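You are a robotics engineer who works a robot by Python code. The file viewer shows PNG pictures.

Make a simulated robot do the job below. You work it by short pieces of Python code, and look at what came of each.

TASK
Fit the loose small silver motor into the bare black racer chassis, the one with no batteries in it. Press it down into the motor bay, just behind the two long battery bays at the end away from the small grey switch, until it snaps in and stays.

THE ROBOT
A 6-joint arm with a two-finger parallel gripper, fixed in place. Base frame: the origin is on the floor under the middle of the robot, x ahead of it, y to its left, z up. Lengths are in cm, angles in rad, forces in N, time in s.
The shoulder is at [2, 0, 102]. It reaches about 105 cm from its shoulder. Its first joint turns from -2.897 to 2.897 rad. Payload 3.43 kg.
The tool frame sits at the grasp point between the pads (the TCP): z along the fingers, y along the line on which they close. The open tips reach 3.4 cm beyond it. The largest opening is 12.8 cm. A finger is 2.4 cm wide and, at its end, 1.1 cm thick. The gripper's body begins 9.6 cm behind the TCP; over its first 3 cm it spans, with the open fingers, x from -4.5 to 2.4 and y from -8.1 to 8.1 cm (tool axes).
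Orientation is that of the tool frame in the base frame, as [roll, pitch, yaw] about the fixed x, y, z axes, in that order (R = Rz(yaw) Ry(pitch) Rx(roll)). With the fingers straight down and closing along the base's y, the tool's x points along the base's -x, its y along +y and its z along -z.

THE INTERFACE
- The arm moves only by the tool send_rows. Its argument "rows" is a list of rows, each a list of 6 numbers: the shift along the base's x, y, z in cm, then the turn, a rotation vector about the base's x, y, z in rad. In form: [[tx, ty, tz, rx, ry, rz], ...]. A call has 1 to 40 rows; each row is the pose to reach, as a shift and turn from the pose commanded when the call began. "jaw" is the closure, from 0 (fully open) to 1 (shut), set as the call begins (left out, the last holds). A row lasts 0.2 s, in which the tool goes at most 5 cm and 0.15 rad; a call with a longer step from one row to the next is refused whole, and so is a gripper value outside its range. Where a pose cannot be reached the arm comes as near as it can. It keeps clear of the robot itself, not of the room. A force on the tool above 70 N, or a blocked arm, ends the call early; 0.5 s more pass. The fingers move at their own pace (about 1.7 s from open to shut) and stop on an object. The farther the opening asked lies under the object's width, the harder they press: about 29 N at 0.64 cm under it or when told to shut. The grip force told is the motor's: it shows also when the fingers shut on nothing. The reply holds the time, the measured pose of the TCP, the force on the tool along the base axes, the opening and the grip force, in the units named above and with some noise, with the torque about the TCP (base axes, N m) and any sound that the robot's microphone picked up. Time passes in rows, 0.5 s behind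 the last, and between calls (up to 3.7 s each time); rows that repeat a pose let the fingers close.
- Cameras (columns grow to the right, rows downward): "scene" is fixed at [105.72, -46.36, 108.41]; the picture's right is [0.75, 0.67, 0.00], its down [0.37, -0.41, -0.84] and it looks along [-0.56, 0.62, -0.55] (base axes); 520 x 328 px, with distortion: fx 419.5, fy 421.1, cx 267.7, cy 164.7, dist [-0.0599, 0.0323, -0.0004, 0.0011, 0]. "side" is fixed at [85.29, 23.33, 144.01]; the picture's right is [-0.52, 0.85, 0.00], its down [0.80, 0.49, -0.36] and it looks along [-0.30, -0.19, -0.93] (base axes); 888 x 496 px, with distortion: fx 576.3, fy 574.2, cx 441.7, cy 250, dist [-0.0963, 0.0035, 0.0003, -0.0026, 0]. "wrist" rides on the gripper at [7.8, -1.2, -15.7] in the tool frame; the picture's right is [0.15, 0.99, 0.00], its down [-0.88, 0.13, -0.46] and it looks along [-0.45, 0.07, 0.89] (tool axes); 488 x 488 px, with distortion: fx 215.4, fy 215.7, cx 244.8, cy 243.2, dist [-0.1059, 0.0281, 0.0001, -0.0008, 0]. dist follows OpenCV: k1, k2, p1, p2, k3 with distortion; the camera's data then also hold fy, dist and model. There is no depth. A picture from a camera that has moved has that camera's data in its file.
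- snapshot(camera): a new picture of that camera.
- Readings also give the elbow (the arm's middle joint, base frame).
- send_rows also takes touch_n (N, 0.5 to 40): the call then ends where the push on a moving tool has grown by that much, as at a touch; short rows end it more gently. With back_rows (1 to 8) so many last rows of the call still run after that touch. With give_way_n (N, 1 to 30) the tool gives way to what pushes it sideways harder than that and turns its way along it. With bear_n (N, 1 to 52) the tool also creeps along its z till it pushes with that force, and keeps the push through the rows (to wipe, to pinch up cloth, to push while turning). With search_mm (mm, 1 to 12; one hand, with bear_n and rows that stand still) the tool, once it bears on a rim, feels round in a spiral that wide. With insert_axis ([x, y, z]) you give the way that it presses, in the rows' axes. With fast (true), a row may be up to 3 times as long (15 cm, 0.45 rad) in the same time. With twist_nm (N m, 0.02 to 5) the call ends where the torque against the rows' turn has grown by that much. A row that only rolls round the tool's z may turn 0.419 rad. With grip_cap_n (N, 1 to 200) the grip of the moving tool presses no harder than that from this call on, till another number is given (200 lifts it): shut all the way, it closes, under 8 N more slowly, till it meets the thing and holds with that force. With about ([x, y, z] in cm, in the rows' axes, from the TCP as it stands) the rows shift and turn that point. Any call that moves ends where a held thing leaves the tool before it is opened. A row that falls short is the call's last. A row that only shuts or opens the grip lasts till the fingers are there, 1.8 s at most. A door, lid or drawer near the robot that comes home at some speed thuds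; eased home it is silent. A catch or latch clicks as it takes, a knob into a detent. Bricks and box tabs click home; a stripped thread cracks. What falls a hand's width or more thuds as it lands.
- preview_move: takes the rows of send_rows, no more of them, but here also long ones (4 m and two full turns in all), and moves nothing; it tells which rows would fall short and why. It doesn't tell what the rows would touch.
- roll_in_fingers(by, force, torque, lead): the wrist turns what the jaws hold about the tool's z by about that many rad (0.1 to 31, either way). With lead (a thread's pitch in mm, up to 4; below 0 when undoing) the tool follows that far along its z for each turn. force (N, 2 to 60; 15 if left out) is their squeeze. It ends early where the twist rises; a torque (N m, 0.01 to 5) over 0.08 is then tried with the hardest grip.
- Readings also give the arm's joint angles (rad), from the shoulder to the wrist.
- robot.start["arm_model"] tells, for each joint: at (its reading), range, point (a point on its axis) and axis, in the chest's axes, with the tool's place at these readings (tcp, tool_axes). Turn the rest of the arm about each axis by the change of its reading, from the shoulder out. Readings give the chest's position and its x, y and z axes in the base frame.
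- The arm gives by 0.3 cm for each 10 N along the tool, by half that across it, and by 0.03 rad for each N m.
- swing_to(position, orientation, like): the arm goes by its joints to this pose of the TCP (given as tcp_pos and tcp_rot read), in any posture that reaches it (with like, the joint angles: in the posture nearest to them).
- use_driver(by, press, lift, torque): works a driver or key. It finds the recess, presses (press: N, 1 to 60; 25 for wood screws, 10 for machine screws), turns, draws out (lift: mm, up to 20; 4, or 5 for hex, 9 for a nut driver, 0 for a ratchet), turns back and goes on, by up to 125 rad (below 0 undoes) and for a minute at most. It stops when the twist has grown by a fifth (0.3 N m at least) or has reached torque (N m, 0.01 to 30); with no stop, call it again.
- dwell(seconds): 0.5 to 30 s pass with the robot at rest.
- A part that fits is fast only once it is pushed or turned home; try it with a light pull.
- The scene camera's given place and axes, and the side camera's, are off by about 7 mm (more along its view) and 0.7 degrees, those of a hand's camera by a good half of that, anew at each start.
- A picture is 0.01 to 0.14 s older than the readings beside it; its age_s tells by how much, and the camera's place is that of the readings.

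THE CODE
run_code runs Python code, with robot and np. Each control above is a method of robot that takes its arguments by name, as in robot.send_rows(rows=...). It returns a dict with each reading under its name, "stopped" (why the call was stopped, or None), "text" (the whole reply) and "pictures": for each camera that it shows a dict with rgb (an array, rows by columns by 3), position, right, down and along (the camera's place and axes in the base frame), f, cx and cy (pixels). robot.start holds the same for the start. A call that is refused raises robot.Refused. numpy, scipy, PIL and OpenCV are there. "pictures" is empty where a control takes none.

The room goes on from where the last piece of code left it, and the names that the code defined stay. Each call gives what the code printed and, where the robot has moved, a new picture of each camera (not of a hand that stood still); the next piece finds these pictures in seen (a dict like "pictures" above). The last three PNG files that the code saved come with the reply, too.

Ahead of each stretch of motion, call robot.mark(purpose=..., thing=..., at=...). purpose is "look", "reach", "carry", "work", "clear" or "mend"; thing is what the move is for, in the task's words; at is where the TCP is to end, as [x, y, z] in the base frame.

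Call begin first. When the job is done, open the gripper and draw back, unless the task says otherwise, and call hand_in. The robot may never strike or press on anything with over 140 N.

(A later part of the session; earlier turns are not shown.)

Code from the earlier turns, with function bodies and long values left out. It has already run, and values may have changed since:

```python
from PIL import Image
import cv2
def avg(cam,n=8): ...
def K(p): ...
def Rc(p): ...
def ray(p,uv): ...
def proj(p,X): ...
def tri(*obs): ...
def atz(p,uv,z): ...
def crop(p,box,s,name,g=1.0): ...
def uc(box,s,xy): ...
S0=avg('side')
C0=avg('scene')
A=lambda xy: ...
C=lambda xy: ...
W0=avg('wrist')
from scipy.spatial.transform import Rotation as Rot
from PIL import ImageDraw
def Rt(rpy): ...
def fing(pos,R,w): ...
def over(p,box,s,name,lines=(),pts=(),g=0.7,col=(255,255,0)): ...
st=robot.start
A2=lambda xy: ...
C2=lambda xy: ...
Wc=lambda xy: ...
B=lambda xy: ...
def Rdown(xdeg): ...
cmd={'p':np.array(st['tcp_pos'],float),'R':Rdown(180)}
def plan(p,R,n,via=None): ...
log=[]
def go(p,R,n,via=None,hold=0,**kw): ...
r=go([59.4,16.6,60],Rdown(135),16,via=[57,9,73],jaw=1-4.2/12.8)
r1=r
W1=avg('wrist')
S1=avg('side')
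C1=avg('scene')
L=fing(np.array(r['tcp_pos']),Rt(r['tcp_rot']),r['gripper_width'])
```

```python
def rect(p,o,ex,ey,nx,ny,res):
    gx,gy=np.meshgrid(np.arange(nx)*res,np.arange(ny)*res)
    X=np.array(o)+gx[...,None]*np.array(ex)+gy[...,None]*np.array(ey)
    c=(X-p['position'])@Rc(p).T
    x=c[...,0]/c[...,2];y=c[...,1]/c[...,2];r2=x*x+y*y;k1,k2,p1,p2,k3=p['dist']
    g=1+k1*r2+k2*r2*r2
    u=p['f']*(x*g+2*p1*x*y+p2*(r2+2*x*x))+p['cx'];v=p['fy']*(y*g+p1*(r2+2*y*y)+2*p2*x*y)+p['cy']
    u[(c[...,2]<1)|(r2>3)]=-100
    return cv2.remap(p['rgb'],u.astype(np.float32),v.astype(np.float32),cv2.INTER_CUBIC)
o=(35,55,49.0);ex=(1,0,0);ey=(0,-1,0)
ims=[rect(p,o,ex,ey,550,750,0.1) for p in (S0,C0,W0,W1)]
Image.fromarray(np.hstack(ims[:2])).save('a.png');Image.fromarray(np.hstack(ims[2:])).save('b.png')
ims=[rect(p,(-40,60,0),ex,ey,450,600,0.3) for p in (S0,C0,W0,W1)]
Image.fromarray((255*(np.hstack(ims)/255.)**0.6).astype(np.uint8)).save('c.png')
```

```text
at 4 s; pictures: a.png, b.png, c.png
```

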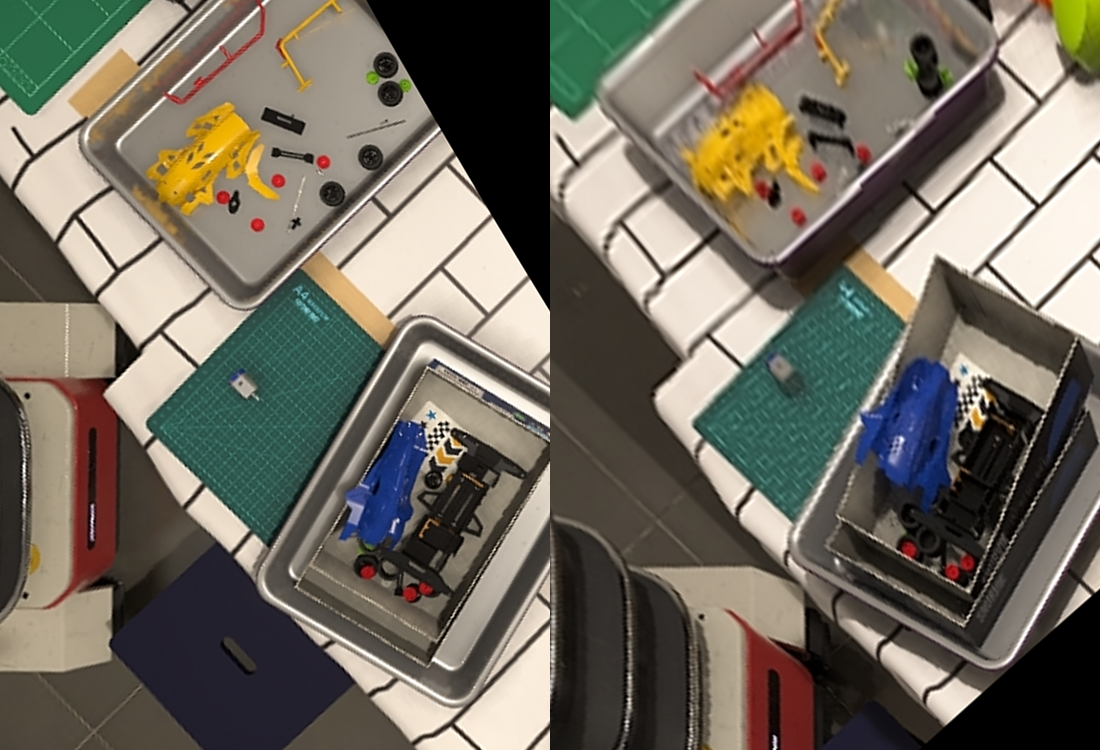

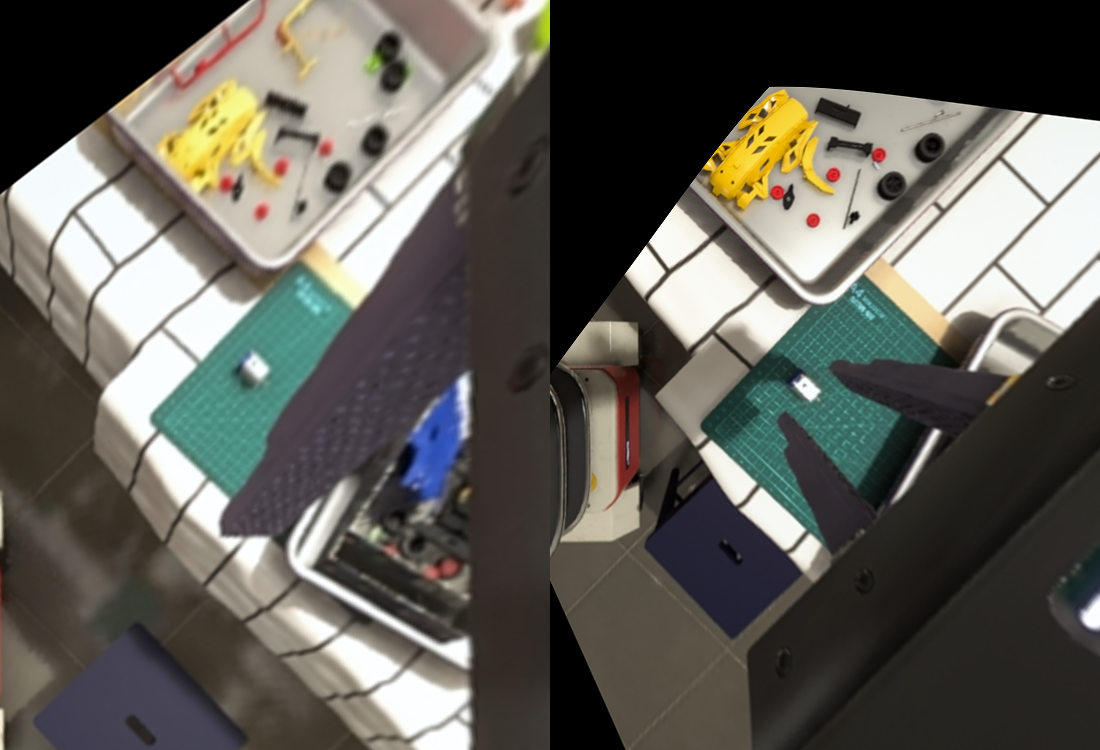

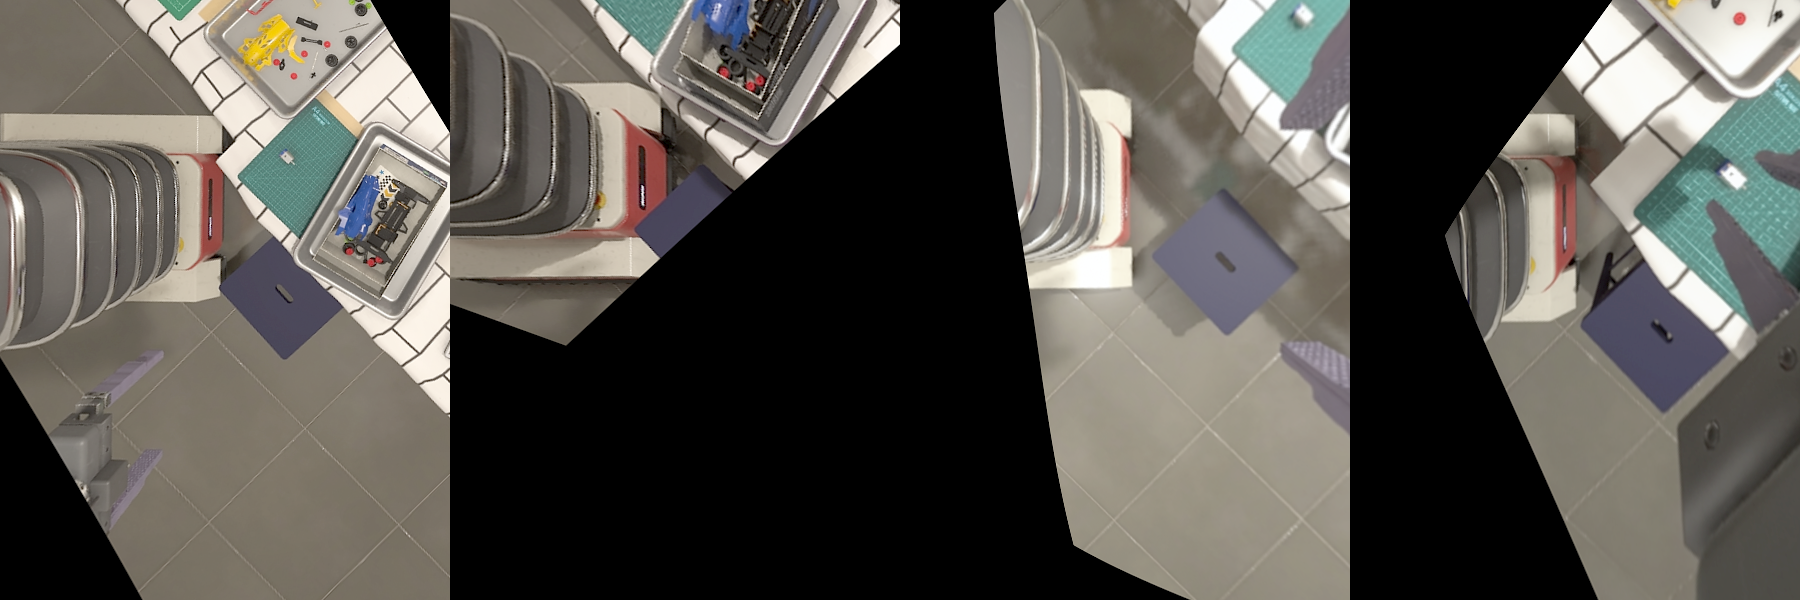

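```python
from scipy.optimize import least_squares
def match(pa,pb,X,half=1.5,srch=1.5,res=0.05,ex=(1,0,0),ey=(0,-1,0),blur=0.1):
    ex=np.array(ex,float);ey=np.array(ey,float)
    n=int(round(half/res));m=int(round(srch/res))
    a=rect(pa,X-n*res*(ex+ey),ex,ey,2*n+1,2*n+1,res).astype(np.float32)
    b=rect(pb,X-(n+m)*res*(ex+ey),ex,ey,2*(n+m)+1,2*(n+m)+1,res).astype(np.float32)
    a=cv2.GaussianBlur(a,(0,0),blur/res);b=cv2.GaussianBlur(b,(0,0),blur/res)
    c=cv2.matchTemplate(b,a,cv2.TM_CCOEFF_NORMED)
    j,i=np.unravel_index(np.argmax(c),c.shape)
    if min(i,j)==0 or max(i,j)==2*m or b.std()<1: return None,0,None
    di=0.5*(c[j,i-1]-c[j,i+1])/(c[j,i-1]-2*c[j,i]+c[j,i+1]);dj=0.5*(c[j-1,i]-c[j+1,i])/(c[j-1,i]-2*c[j,i]+c[j+1,i])
    Y=X+res*((i+di-m)*ex+(j+dj-m)*ey)
    return proj(pb,Y)[0],float(c[j,i]),Y-X
V={'S0':S0,'C0':C0,'W0':W0,'W1':W1}
tracks=[]
fl=[((147,423),49,1.2,'C0 W0 W1'),((155,336),49,1.3,'C0 W0 W1'),((191,370),49,1.3,'C0 W0 W1'),((405,203),49,1.0,'C0 W0 W1'),((440,266),49,1.5,'C0 W1'),((486,203),49,1.5,'C0 W1'),((486,316),49,1.2,'C0'),((107,274),49,1.3,'C0 W0 W1'),((307,302),49,2.0,'C0 W0 W1'),((257,225),50.3,1.2,'C0 W0 W1'),((278,181),50.3,1.0,'C0 W0 W1'),((323,162),50.3,1.0,'C0 W0 W1'),((332,193),50.5,1.7,'W0 W1'),((371,157),50.5,1.7,'W0 W1'),((283,121),50,2.4,'C0 W0 W1'),((30,113),49,1.5,'C0'),((440,161),49,1.2,'C0 W1')]
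for (u,v),z,h,cs in fl:
    X=np.array([35+u*.1,55-v*.1,49.]);uv=proj(S0,X)[0];X=atz(S0,uv,z)
    t={'S0':uv};s=''
    for c in cs.split():
        q,sc,d=match(S0,V[c],X,h,1.8)
        if sc>0.75:t[c]=q
        s+=f' {c}:{sc:.2f} {None if d is None else d[:2].round(2)}'
    print((u,v),s)
    if len(t)>1:tracks.append((t,None))
for (u,v),cs in [((305,426),'W0'),((210,527),'W0'),((398,526),'W0'),((208,330),'W0 W1')]:
    X=np.array([-40+u*.3,60-v*.3,0.]);t={'S0':proj(S0,X)[0]};s=''
    for c in cs.split():
        hp=lambda p:dict(p,rgb=np.clip(128+4*(p['rgb'].astype(np.float32)-cv2.GaussianBlur(p['rgb'].astype(np.float32),(0,0),3)),100,180).astype(np.uint8))
        q,sc,d=match(hp(S0),hp(V[c]),X,5,4,0.1,blur=0.3)
        if sc>0.6:t[c]=q
        s+=f' {c}:{sc:.2f} {None if d is None else d[:2].round(2)}'
    print((u,v),s)
    if len(t)>1:tracks.append((t,0.0))
crop(W0,(160,195,200,240),20,'a.png',0.8)
crop(W0,(295,215,335,260),20,'b.png',0.8)
crop(W1,(205,195,295,255),12,'c.png',0.6)
```

```text
(147, 423)  C0:0.99 [-0.32 -0.07] W0:0.98 [0.34 0.49] W1:0.98 [ 0.42 -0.11]
(155, 336)  C0:0.95 [-0.26 -0.38] W0:0.98 [0.05 0.41] W1:0.78 [ 0.24 -0.1 ]
(191, 370)  C0:0.98 [-0.51 -0.09] W0:0.96 [0.12 0.43] W1:0.98 [ 0.35 -0.08]
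(405, 203)  C0:0.99 [-0.55  0.45] W0:0.96 [-0.36  0.66] W1:0.99 [-0.1  0.1]
(440, 266)  C0:0.96 [-0.48  0.41] W1:0.99 [0.41 0.47]
(486, 203)  C0:0.50 [-1.23  0.36] W1:0.52 [-0.24  0.43]
(486, 316)  C0:0.00 None
(107, 274)  C0:0.92 [-0.33 -0.61] W0:0.97 [-0.08  0.33] W1:0.99 [ 0.07 -0.11]
(307, 302)  C0:0.93 [-0.56  0.34] W0:0.88 [0.16 0.85] W1:0.72 [ 1.14 -0.4 ]
(257, 225)  C0:0.81 [-0.26 -0.81] W0:0.87 [-0.52 -0.01] W1:0.92 [-0.19  0.02]
(278, 181)  C0:0.81 [-0.25 -0.91] W0:0.83 [-0.66 -0.07] W1:0.95 [-0.32 -0.01]
(323, 162)  C0:0.72 [-0.34 -0.88] W0:0.75 [-0.69 -0.11] W1:0.80 [-0.35  0.03]
(332, 193)  W0:0.70 [-0.79  0.22] W1:0.89 [-0.34  0.05]
(371, 157)  W0:0.67 [-0.96  0.26] W1:0.83 [-0.49  0.06]
(283, 121)  C0:0.88 [-0.55 -0.35] W0:0.88 [-0.51  0.43] W1:0.87 [-0.17  0.11]
(30, 113)  C0:0.98 [-0.77 -0.47]
(440, 161)  C0:0.98 [-0.73  0.48] W1:0.95 [0.29 0.61]
(305, 426)  W0:0.79 [0.79 0.75]
(210, 527)  W0:0.83 [1.61 0.6 ]
(398, 526)  W0:0.71 [0.94 1.7 ]
(208, 330)  W0:0.77 [ 0.54 -0.24] W1:0.00 None
at 4 s; pictures: a.png, b.png, c.png
```

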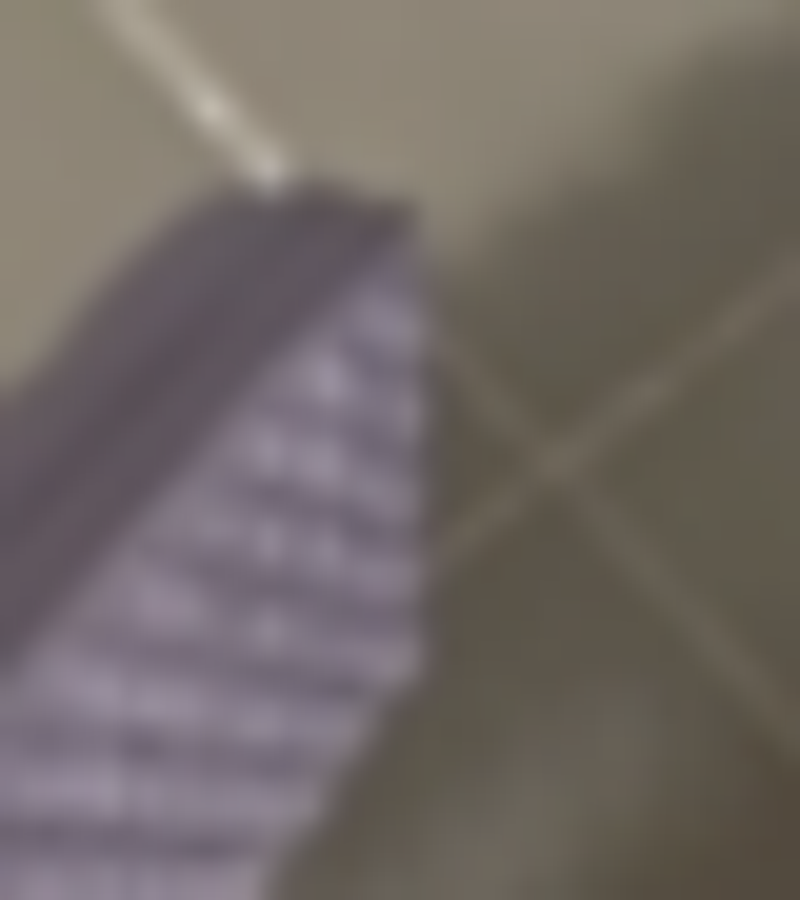

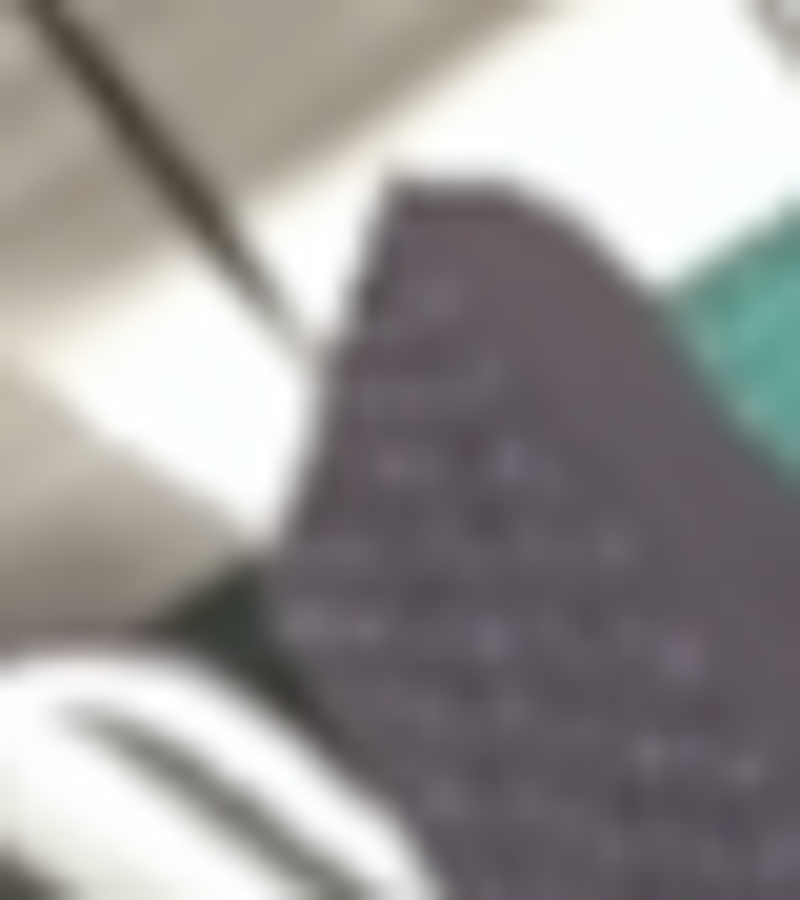

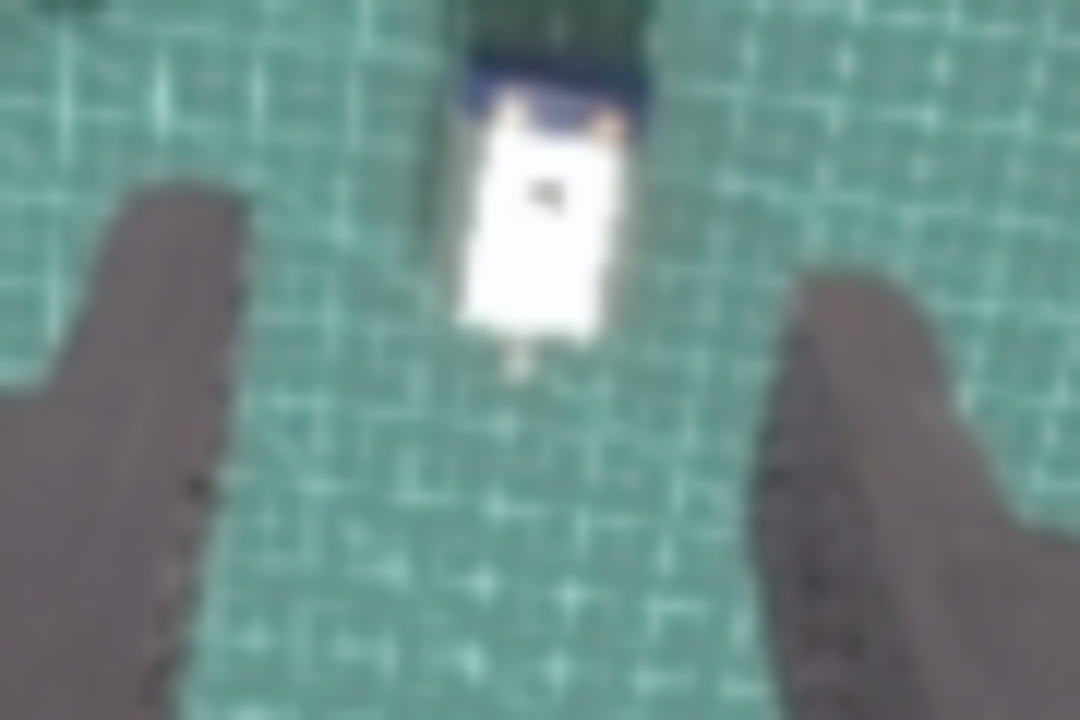

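```python
V['C1']=C1
TP={'0':(np.array(st['tcp_pos']),Rt(st['tcp_rot'])),'1':(np.array(r1['tcp_pos']),Rt(r1['tcp_rot']))}
for k in '01':
    p,R=TP[k];w=V['W'+k];print(R.T@(w['position']-p),(Rc(w)@R).round(4))
fobs=[('W0',(1.2,-6.4),uc((160,195),20,(420,203)),.6),('W0',(-1.2,-6.4),uc((160,195),20,(424,670)),.8),
('W0',(1.2,6.4),uc((295,215),20,(385,170)),.6),('W0',(-1.2,6.4),uc((295,215),20,(258,595)),.8),
('W1',(1.2,-2.09),uc((205,195),12,(252,203)),.6),('W1',(1.2,2.09),uc((205,195),12,(800,270)),.6),('W1',(-1.2,2.09),uc((205,195),12,(747,525)),1.2),
('S0',(-1.2,-6.4),uc((260,0),7,(292,460)),.6),('S0',(1.2,-6.4),uc((260,0),7,(362,382)),.6),
('C0',(-1.2,6.4),uc((40,60),7,(868,392)),.6),('C0',(1.2,6.4),uc((40,60),7,(812,368)),.6),('C0',(-1.2,-6.4),uc((40,60),7,(382,592)),.6),
('C1',(-1.2,-2.09),uc((260,120),10,(300,530)),.7),('C1',(-1.2,2.09),uc((260,120),10,(492,522)),.7)]
tr=[(dict(t),z) for t,z in tracks]
tr[6][0].pop('W1',None)
tr.append(({'S0':B((470,365)),'C0':C((299,97)),'W1':uc((205,195),12,(547,193))},None)); iH=len(tr)-1
for a,c in [((97,332),(325,595)),((493,141),(187,316)),((803,742),(709,127)),((366,968),(920,360)),((667,674),(635,273))]:
    tr.append(({'S0':A(a),'C0':C(c)},None))
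def fproj(p,X):
    c=(np.asarray(X)-p['position'])@np.array([p['right'],p['down'],p['along']]).T
    x=c[...,0]/c[...,2];y=c[...,1]/c[...,2];r2=x*x+y*y;k1,k2,p1,p2,k3=p['dist'];g=1+k1*r2+k2*r2*r2
    return np.stack([p['f']*(x*g+2*p1*x*y+p2*(r2+2*x*x))+p['cx'],p['fy']*(y*g+p1*(r2+2*y*y)+2*p2*x*y)+p['cy']],-1)
def cor(p,d,e=None,tp=None):
    R=Rc(p);pos=p['position']+R.T@d[:3];R=Rot.from_rotvec(d[3:]).as_matrix()@R
    if e is not None:
        Q=Rot.from_rotvec(e[3:]).as_matrix();pos=tp+Q@(pos-tp)+e[:3];R=R@Q.T
    return dict(p,position=pos,right=R[0],down=R[1],along=R[2])
def BA(tr,fobs,se=(0.04,0.0015)):
    ks=sorted(TP);n0=20+6*len(ks)
    X0=[tri(*[(V[k],uv) for k,uv in t.items()])[0] for t,z in tr]
    def cams(x):
        D={'S':x[0:6],'C':x[6:12],'W':x[12:18]};E={k:x[20+6*i:26+6*i] for i,k in enumerate(ks)}
        return {k:(cor(p,D['W'],E[k[1:]],TP[k[1:]][0]) if k[0]=='W' else cor(p,D[k[0]])) for k,p in V.items()},D,E
    def f(x):
        cs,D,E=cams(x);res=[]
        sg=np.array([.4,.4,.7,.008,.008,.008])
        res+=[D['S']/sg,D['C']/sg,D['W']/(sg*.6),x[18:20]/0.06]
        for k in ks:res.append(E[k]/np.array([se[0]]*3+[se[1]]*3))
        X=x[n0:].reshape(-1,3)
        for (t,z),Xi in zip(tr,X):
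            for k,uv in t.items():
                e=(fproj(cs[k],Xi)-uv)/0.35;res.append(e/(1+(e@e)/4)**.25)
            if z is not None:res.append([(Xi[2]-z)/0.15])
        for k,(a,b),uv,s in fobs:
            p,R=TP[k[1:]];e=E[k[1:]]
            Xi=p+e[:3]+Rot.from_rotvec(e[3:]).as_matrix()@R@np.array([a,b+np.sign(b)*x[18],3.37+x[19]])
            res.append((fproj(cs[k],Xi)-uv)/s)
        return np.concatenate(res)
    sol=least_squares(f,np.concatenate([np.zeros(n0),np.ravel(X0)]),method='lm')
    cov=np.linalg.inv(sol.jac.T@sol.jac);sd=np.sqrt(np.diag(cov))
    cs,D,E=cams(sol.x)
    print('chi2',2*sol.cost,'dof',len(sol.fun)-len(sol.x),'finger',sol.x[18:20].round(3))
    for k in D:print(k,D[k].round(4))
    for k in E:print(k,E[k].round(4))
    return cs,D,E,sol.x[n0:].reshape(-1,3),sd[n0:].reshape(-1,3)
np.set_printoptions(suppress=True,linewidth=150)
cs,D,E,X,sd=BA(tr,fobs)
for (t,z),Xi,s in zip(tr,X,sd):print(Xi.round(2),s.round(2),{k:(fproj(cs[k],Xi)-uv).round(1).tolist() for k,uv in t.items()})
```

```text
[  7.82489502  -1.14385121 -15.56150771] [[ 0.1469  0.9891 -0.0012]
 [-0.88    0.1301 -0.457 ]
 [-0.4518  0.0682  0.8895]]
[  7.81481208  -1.25488541 -15.67549919] [[ 0.1466  0.9891  0.0013]
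 [-0.8813  0.1312 -0.4539]
 [-0.4492  0.0654  0.891 ]]
chi2 55.621836800688996 dof 99 finger [0.065 0.006]
S [-0.1712 -0.0207 -0.2526 -0.0002 -0.0003  0.0127]
C [ 0.231  -0.0925  0.1549 -0.0049 -0.0026 -0.005 ]
W [-0.0939  0.0761 -0.5212  0.0026  0.0034 -0.0028]
0 [-0.004   0.0098  0.0011 -0.0003 -0.0001 -0.0002]
1 [ 0.0019 -0.0107  0.0013  0.     -0.0003  0.0001]
[49.98 12.67 49.99] [0.06 0.06 0.12] {'S0': [0.2, 0.1], 'C0': [-0.1, 0.1], 'W0': [0.2, -0.2], 'W1': [-0.0, 0.2]}
[50.61 21.25 49.81] [0.06 0.07 0.14] {'S0': [-0.1, -0.0], 'C0': [-0.2, -0.2], 'W0': [-0.1, -0.1], 'W1': [0.1, -0.0]}
[54.24 17.9  49.93] [0.06 0.06 0.13] {'S0': [-0.1, -0.2], 'C0': [0.2, 0.3], 'W0': [0.2, 0.1], 'W1': [0.0, -0.1]}
[75.28 34.8  49.63] [0.1  0.09 0.16] {'S0': [-0.1, -0.1], 'C0': [-0.8, 0.9], 'W0': [-0.4, 0.1], 'W1': [1.7, -0.3]}
[78.89 28.57 49.89] [0.09 0.08 0.15] {'S0': [0.0, 0.1], 'C0': [-0.0, -0.1], 'W1': [-0.1, 0.0]}
[45.71 27.39 49.74] [0.08 0.08 0.16] {'S0': [-0.0, -0.0], 'C0': [0.0, -0.2], 'W0': [-0.1, -0.2], 'W1': [0.1, 0.1]}
[65.73 24.83 50.06] [0.08 0.08 0.15] {'S0': [0.0, -0.0], 'C0': [-0.0, 0.0], 'W0': [-0.0, 0.1]}
[60.8  32.39 50.54] [0.08 0.08 0.15] {'S0': [0.1, 0.0], 'C0': [0.1, -0.0], 'W0': [0.1, -0.0], 'W1': [-0.1, 0.1]}
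[62.81 36.77 50.46] [0.08 0.09 0.15] {'S0': [0.1, 0.1], 'C0': [-0.0, -0.2], 'W0': [0.1, 0.0], 'W1': [-0.1, 0.1]}
[67.25 38.67 50.49] [0.09 0.09 0.16] {'S0': [-0.0, 0.1], 'W0': [0.4, 0.1], 'W1': [-0.1, -0.0]}
[68.2  35.59 50.69] [0.09 0.09 0.16] {'S0': [0.0, 0.0], 'W1': [-0.0, 0.0]}
[71.99 39.2  50.63] [0.1  0.1  0.16] {'S0': [0.0, -0.0], 'W1': [-0.0, 0.0]}
[63.25 42.66 50.52] [0.09 0.1  0.15] {'S0': [-0.1, 0.0], 'C0': [-0.2, 0.1], 'W0': [-0.4, 0.1], 'W1': [0.2, -0.1]}
[37.91 43.31 49.95] [0.14 0.13 0.24] {'S0': [0.0, -0.0], 'C0': [0.0, 0.0]}
[78.74 39.01 49.94] [0.11 0.1  0.16] {'S0': [0.1, -0.0], 'C0': [0.1, -0.1], 'W1': [-0.1, 0.1]}
[ 52.32 -67.71  -0.02] [0.24 0.22 0.14] {'S0': [0.0, -0.1], 'W0': [-0.0, 0.1]}
[ 24.28 -98.22   0.01] [0.29 0.29 0.15] {'S0': [0.0, 0.2], 'W0': [-0.1, -0.0]}
[ 80.56 -97.22  -0.03] [0.29 0.29 0.14] {'S0': [0.1, -0.1], 'W0': [-0.1, 0.2]}
[ 22.83 -39.42  -0.02] [0.22 0.18 0.15] {'S0': [-0.2, -0.1], 'W0': [0.3, -0.1]}
[59.63 16.76 51.47] [0.06 0.06 0.13] {'S0': [-0.1, 0.0], 'C0': [0.2, -0.1], 'W1': [-0.1, -0.1]}
[79.26 -7.24 53.89] [0.09 0.09 0.14] {'S0': [0.0, -0.0], 'C0': [0.0, 0.0]}
[67.15 -0.08 54.05] [0.08 0.07 0.13] {'S0': [0.0, -0.0], 'C0': [0.0, 0.0]}
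[78.32 18.98 57.78] [0.09 0.09 0.15] {'S0': [0.0, -0.0], 'C0': [0.0, 0.0]}
[90.45 11.84 57.75] [0.1  0.1  0.16] {'S0': [-0.0, 0.1], 'C0': [-0.2, -0.0]}
[78.45 14.09 53.4 ] [0.09 0.08 0.15] {'S0': [0.0, -0.1], 'C0': [0.1, 0.0]}
at 4 s; pictures: none, as the robot has not moved
```

```python
def rview(p,c,ex,ey,hx,hy,res=0.01,g=0.7,step=0.5):
    ex=np.array(ex,float);ey=np.array(ey,float)
    a=rect(p,np.array(c)-hx*ex+hy*ey,ex,-ey,int(2*hx/res)+1,int(2*hy/res)+1,res)
    im=Image.fromarray((255*(a/255.)**g).astype(np.uint8));d=ImageDraw.Draw(im)
    for i in np.arange(-int(hx/step),int(hx/step)+1)*step:
        for j in np.arange(-int(hy/step),int(hy/step)+1)*step:
            u=(i+hx)/res;v=(hy-j)/res;s=5 if i==0 and j==0 else (2 if i%1==0 and j%1==0 else 1)
            d.line([u-s,v,u+s,v],fill=(255,0,0));d.line([u,v-s,u,v+s],fill=(255,0,0))
    return np.array(im)
R=Rdown(135);c=X[iH]
Image.fromarray(np.hstack([rview(cs[k],c,R[:,1],R[:,0],2,2.5,g=1) for k in ('W1','S0','C0')])).save('a.png')
bx=X[iH+1:iH+5]
eL=(bx[2]+bx[3]-bx[0]-bx[1]);eL/=np.linalg.norm(eL);eC=(bx[1]+bx[2]-bx[0]-bx[3]);eC/=np.linalg.norm(eC);eN=np.cross(eL,eC)
print(eL,eC,eN,np.degrees(np.arcsin(eL[2])),np.degrees(np.arctan2(eL[1],eL[0])))
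star=X[iH+5]
for n,a,c in [('cu corner',(462,452),(452,238)),('cu rear',(410,362),(352,275)),('front cu r',(565,745),(722,170)),('front cu l',(445,798),(785,250)),('slot',(287,260),(232,392))]:
    q=tri((cs['S0'],A2(a)),(cs['C0'],C2(c)));print(n,q,(np.array([eL,eC,eN])@(q[0]-star)).round(2))
c=np.array([79.3,2.7,53.8])
Image.fromarray(np.vstack([rview(cs[k],c+2*eL,eL,eC,9,5,res=0.018,g=0.5,step=1) for k in ('S0','C0')])).save('b.png')
```

```text
[0.49857352 0.85016634 0.16923842] [-0.86130369  0.50804765  0.00659795] [-0.08037183 -0.14905524  0.98555051] 9.743542418372803 59.61083581270145
cu corner (array([78.44,  4.33, 54.  ]), [0.05, 0.05]) [-8.2  -4.94  2.05]
cu rear (array([77.54,  2.57, 53.77]), [0.02, 0.02]) [-10.18  -5.06   2.16]
front cu r (array([81.55,  8.74, 54.43]), [0.07, 0.07]) [-2.83 -5.38  1.57]
front cu l (array([83.46,  7.57, 54.52]), [0.0, 0.0]) [-2.85 -7.62  1.68]
slot (array([77.15, -0.53, 52.94]), [0.01, 0.01]) [-13.15  -6.31   1.83]
at 4 s; pictures: a.png, b.png
```

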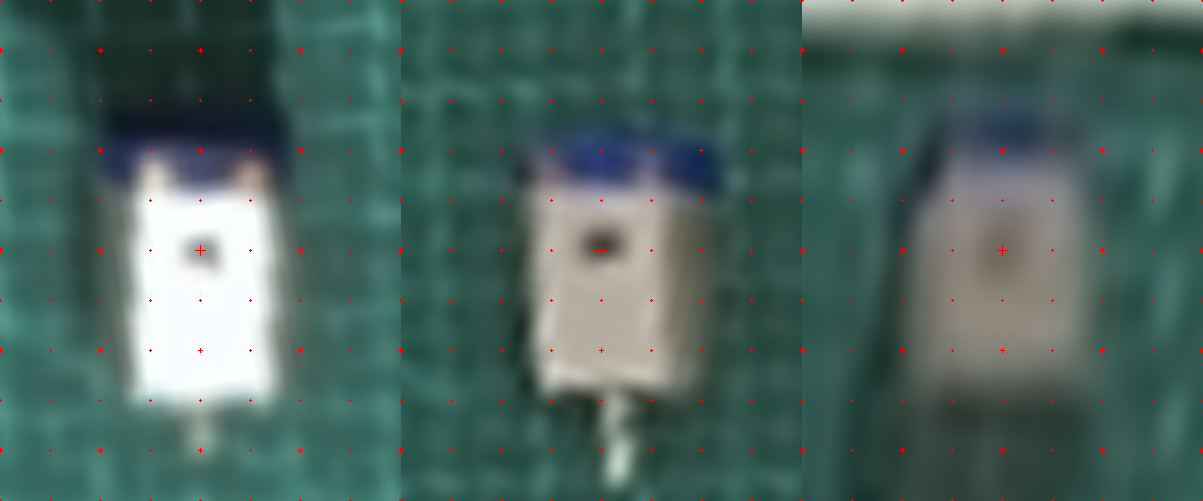

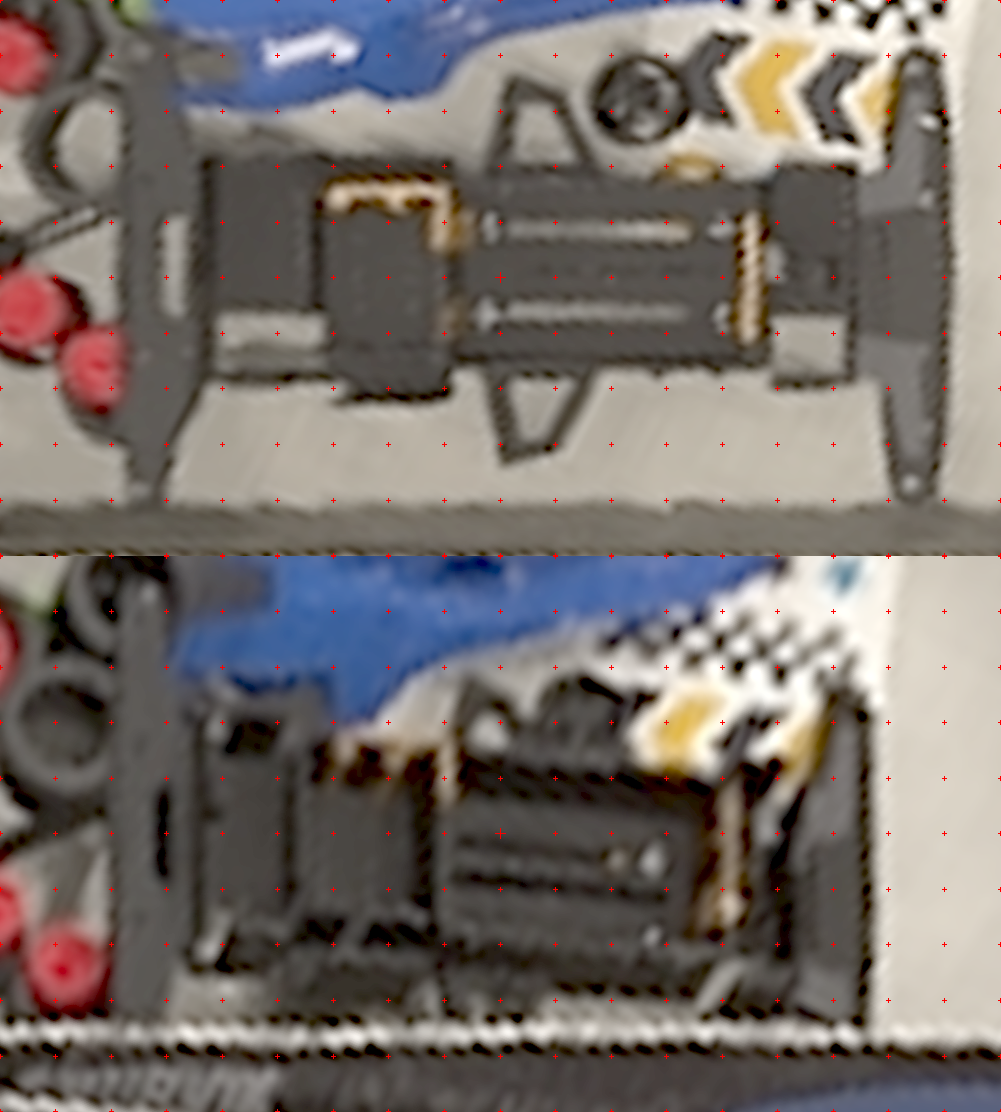

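```python
HE=[]
def addHE(r):
    w=r['pictures'].get('wrist') or robot.snapshot(camera='wrist')['pictures']['wrist']
    R=Rt(r['tcp_rot']);HE.append((R.T@(w['position']-np.array(r['tcp_pos'])),Rc(w)@R))
addHE(st);addHE(r1)
def tool(w):
    t=np.mean([h[0] for h in HE]+[np.array([7.8,-1.2,-15.7])]*2,0);Q=Rot.from_matrix([h[1] for h in HE]).mean().as_matrix()
    R=Rot.from_matrix(Rc(w).T@Q).as_matrix();return w['position']-R@t,R
p,R=tool(W1);print(p,tool(W0)[0]);off=p-cmd['p'];print(off)
tgt=np.array([59.77,16.62,54.07])
robot.mark(purpose="reach",thing="small silver motor",at=tgt.tolist())
r2=go(tgt-off,Rdown(135.5),7,hold=1);addHE(r2)
W2=avg('wrist');C2_=avg('scene')
p,R=tool(W2);print(p)
L=fing(p,R,r2['gripper_width'])
over(cor(W2,D['W']),(195,180,305,280),9,'b.png',L,[X[iH]])
over(cor(C2_,D['C']),(270,160,330,210),16,'c.png',L,[X[iH]])
```

```text
[59.16372387 16.58330886 60.12270268] [ 48.74806459 -16.29956207  80.11563738]
[-0.23627613 -0.01669114  0.12270268]
time: 6.0
tcp_pos: [59.92, 16.76, 54.03]
tcp_rot: [-3.14, -0.003, 2.364]
contact_force: [-0.2, 0.0, 0.0]
ft_torque: [-0.03, -0.02, 0.01]
gripper_width: 4.18
grip_force: 0.0
joint angles: [-0.281, 1.185, 0.0, 1.482, 0.005, 0.476, 1.054]
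elbow: [38.81, 10.41, 113.07]
joints allow a turn about the tool's z of: [1.92, -4.014]
chest position: [0.0, -0.03, 101.96]
chest axes: [[1.0, 0.0, -0.0005], [0.0, 1.0, 0.0], [0.0005, 0.0, 1.0]]
[59.83956235 16.64956128 54.11760554]
at 6 s; pictures: scene, wrist, side, b.png, c.png
```

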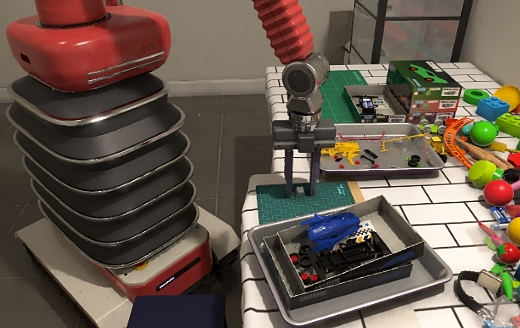

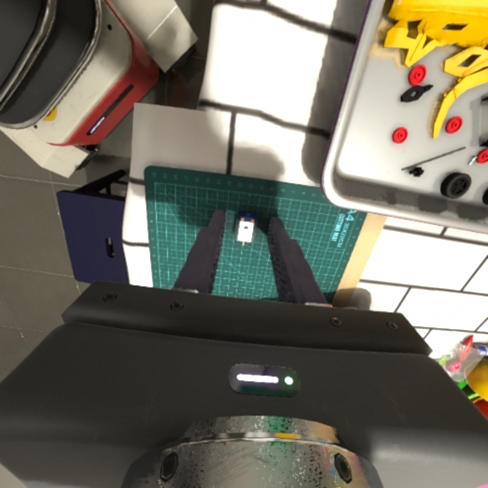

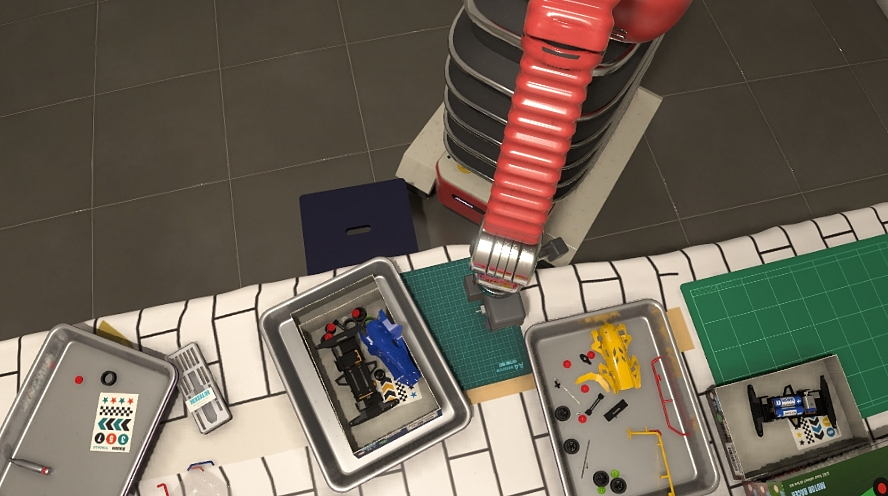

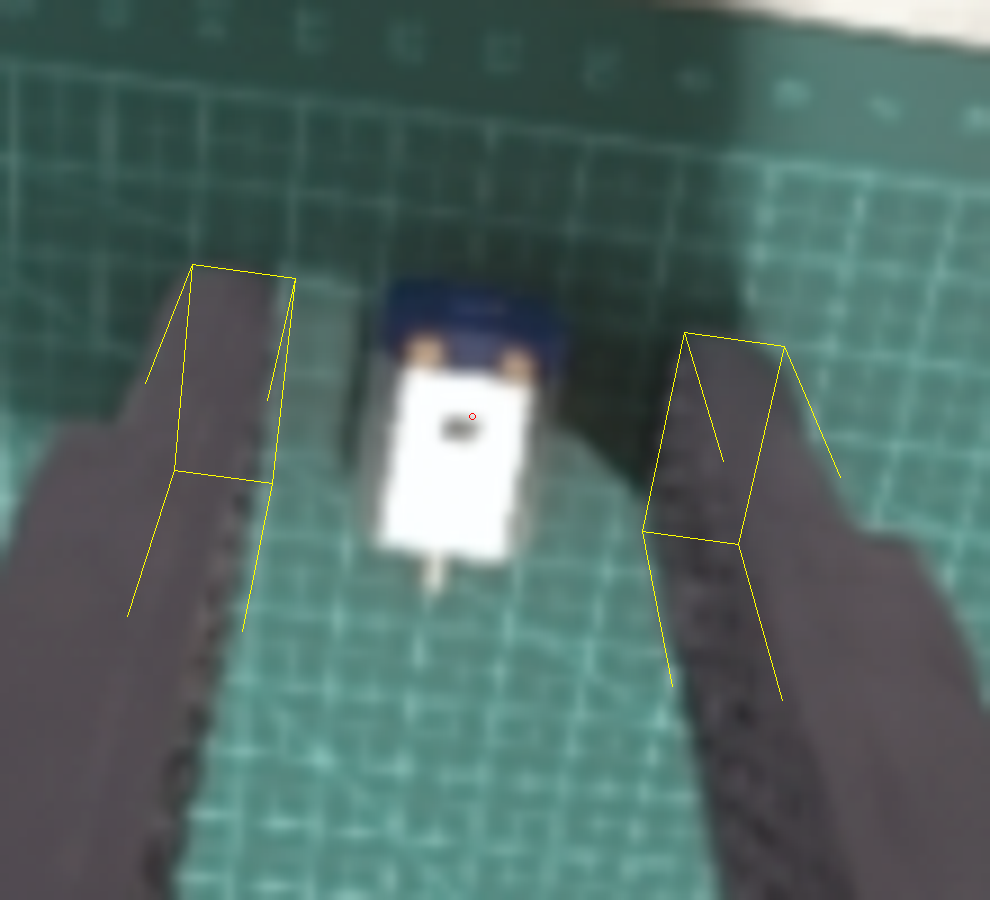

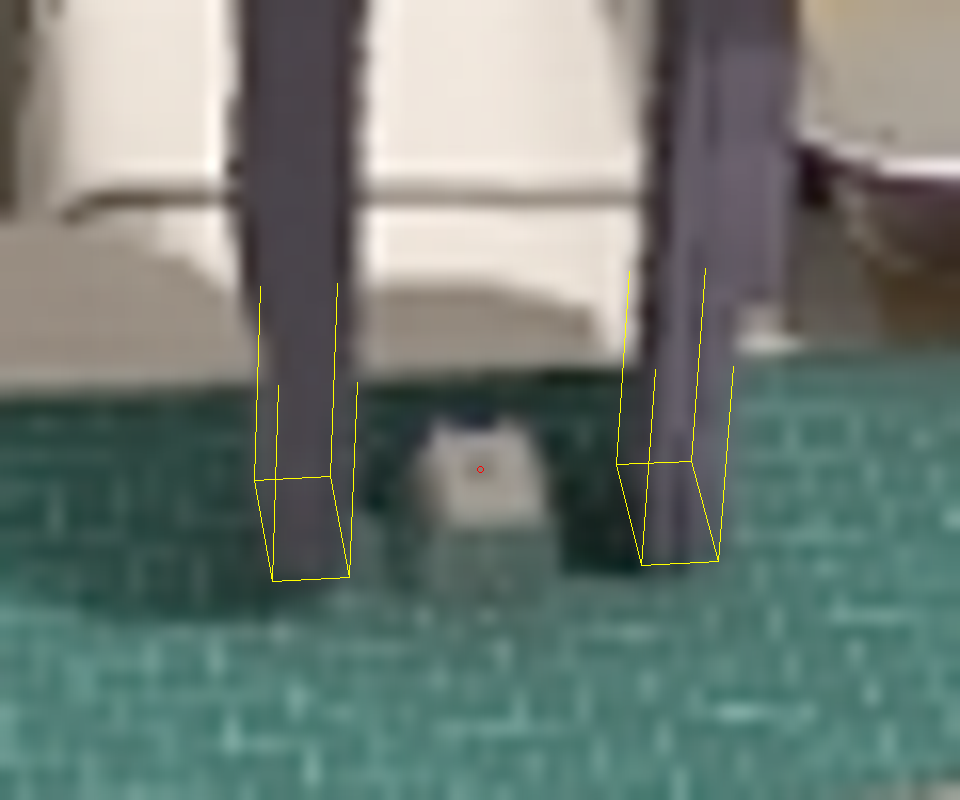

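```python
print([robot.snapshot(camera='wrist')['pictures']['wrist']['position'] for i in range(3)], r2['pictures']['wrist']['position'] if r2['pictures'] else None, seen['wrist']['position'])
V['W2']=W2;V['C2']=C2_
TP={k:tool(V['W'+k]) for k in '012'}
w2=cor(W2,D['W'])
for i,((t,z),Xi) in enumerate(zip(tr,X)):
    if 'W1' in t:
        q,sc,d=match(cs['W1'],w2,atz(cs['W1'],t['W1'],Xi[2]),0.6 if i==iH else 1.1,0.8)
        print(i,round(sc,2),d)
        if sc>0.85 and 3<q[0]<484:t['W2']=q
tr[3][0].pop('W1',None);tr[3][0].pop('W2',None)
tr[iH][0]['W2']=uc((195,180),9,(461,429))
cs,D,E,X,sd=BA(tr,fobs,se=(0.05,0.0015))
for i in (0,1,2,6,iH):print(X[i].round(2),sd[i].round(2),{k:(fproj(cs[k],X[i])-uv).round(1).tolist() for k,uv in tr[i][0].items()})
p,R=TP['2'];print('hole in tool',R.T@(X[iH]-p-E['2'][:3]))
R_=Rdown(137)
Image.fromarray(np.hstack([rview(cs[k],[59.7,16.7,49.97],R_[:,1],R_[:,0],11,6,res=0.025,g=.7,step=1) for k in ('W2','S0')])).save('a.png')
```

```text
[array([53.46, 21.24, 69.82]), array([53.46, 21.24, 69.82]), array([53.46, 21.24, 69.82])] None [53.46 21.24 69.82]
0 0.99 [-0.06898513 -0.28054546  0.        ]
1 0.84 [-0.0494111 -0.1320674  0.       ]
2 1.0 [-0.04925968 -0.1571706   0.        ]
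3 0.99 [ 0.08628138 -0.03838603  0.        ]
4 1.0 [ 0.04478562 -0.10376892  0.        ]
5 0.16 [-0.30574205  0.70075588  0.        ]
7 0.98 [-0.03126129 -0.1351749   0.        ]
8 0.98 [-0.02181193 -0.10987283  0.        ]
9 0.47 [-0.07768573 -0.11205851  0.        ]
10 0.97 [ 0.00010001 -0.05948308  0.        ]
11 0.15 [-0.07511932 -0.23536476  0.        ]
12 0 None
14 0.14 [-0.22799933 -0.31359504  0.        ]
19 0.97 [-0.00387337 -0.17985347  0.        ]
chi2 39.92736040840623 dof 111 finger [0.059 0.   ]
S [-0.1021 -0.0551  0.1249  0.0003  0.0003  0.0124]
C [ 0.2388 -0.1006  0.5137 -0.0046 -0.0025 -0.0053]
W [-0.0437  0.0225 -0.3939  0.003   0.0036 -0.0034]
0 [-0.0039  0.0102  0.008  -0.0003 -0.0004 -0.0001]
1 [-0.012  -0.0768  0.0269 -0.0005  0.0003  0.0004]
2 [ 0.0152  0.0638 -0.0299  0.0005 -0.0001 -0.0006]
[50.01 12.63 50.03] [0.05 0.06 0.12] {'S0': [0.1, -0.1], 'C0': [-0.1, 0.1], 'W0': [0.3, -0.2], 'W1': [-0.4, 0.3], 'W2': [0.3, -0.0]}
[50.64 21.21 49.82] [0.06 0.06 0.14] {'S0': [-0.1, 0.0], 'C0': [-0.1, -0.1], 'W0': [-0.1, -0.0], 'W1': [0.1, -0.1]}
[54.25 17.87 49.93] [0.05 0.05 0.13] {'S0': [-0.1, -0.2], 'C0': [0.3, 0.4], 'W0': [0.2, 0.1], 'W1': [-0.1, -0.1], 'W2': [0.0, 0.0]}
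[65.7  24.76 50.09] [0.08 0.08 0.14] {'S0': [0.0, -0.0], 'C0': [0.0, 0.0], 'W0': [-0.0, 0.0]}
[59.64 16.73 51.52] [0.05 0.05 0.12] {'S0': [-0.1, 0.1], 'C0': [0.3, -0.2], 'W1': [-0.1, 0.2], 'W2': [-0.1, -0.2]}
hole in tool [ 0.15667814 -0.13244612  2.57011595]
at 6 s; pictures: a.png
```

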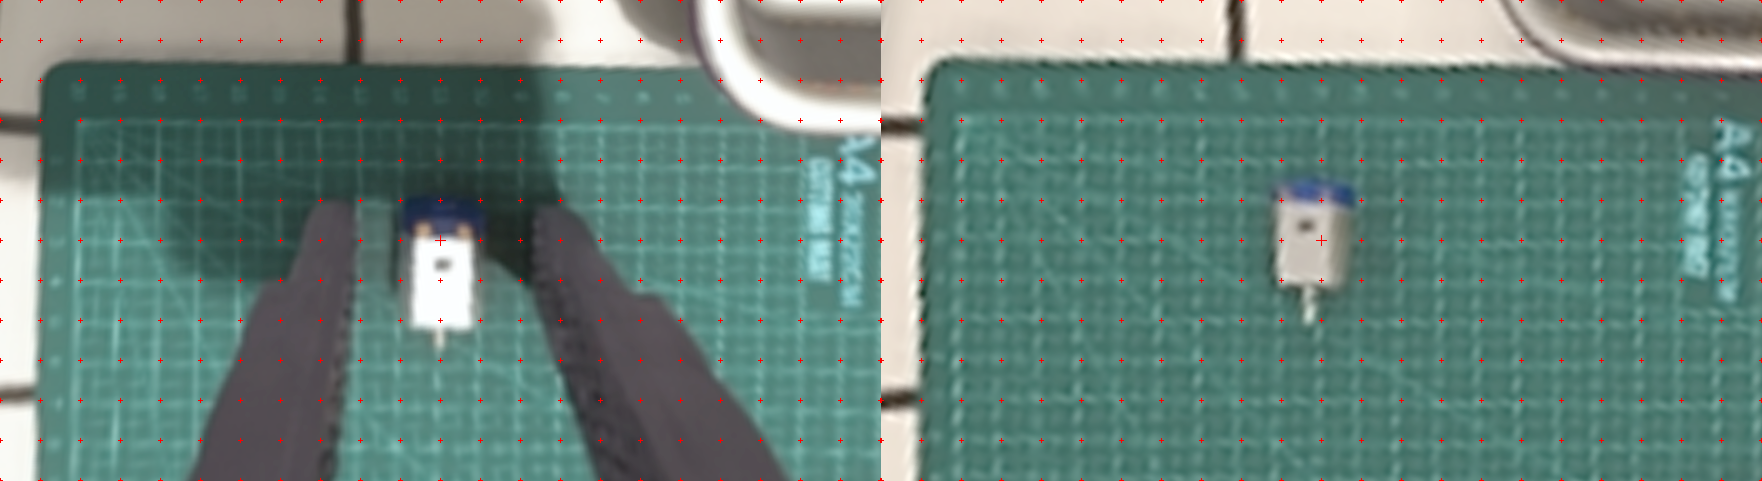

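```python
r3=robot.send_rows(rows=[[0,0,0,0,0,0]],jaw=1,grip_cap_n=18);print(r3['text']);addHE(r3)
W3=avg('wrist');C3=avg('scene')
p,R=tool(W3);print(p)
L=fing(p,R,r3['gripper_width'])
over(cor(W3,D['W']),(215,195,280,260),15,'b.png',L,[X[iH]])
over(cor(C3,D['C']),(270,160,330,210),16,'c.png',L,[X[iH]])
```

```text
time: 7.6
tcp_pos: [59.93, 16.76, 54.07]
tcp_rot: [-3.138, -0.004, 2.364]
contact_force: [-0.1, 0.4, -0.3]
mean force: [0.0, 0.23, -0.11]
ft_torque: [0.02, -0.01, -0.02]
gripper_width: 1.92
grip_force: 15.2
joint angles: [-0.281, 1.185, 0.0, 1.48, 0.005, 0.48, 1.052]
elbow: [38.81, 10.41, 113.07]
joints allow a turn about the tool's z of: [1.92, -4.014]
chest position: [0.0, -0.03, 101.96]
chest axes: [[1.0, 0.0, -0.0005], [0.0, 1.0, 0.0], [0.0005, 0.0, 1.0]]
[59.90705724 16.71670708 54.17926108]
at 8 s; pictures: scene, wrist, side, b.png, c.png
```

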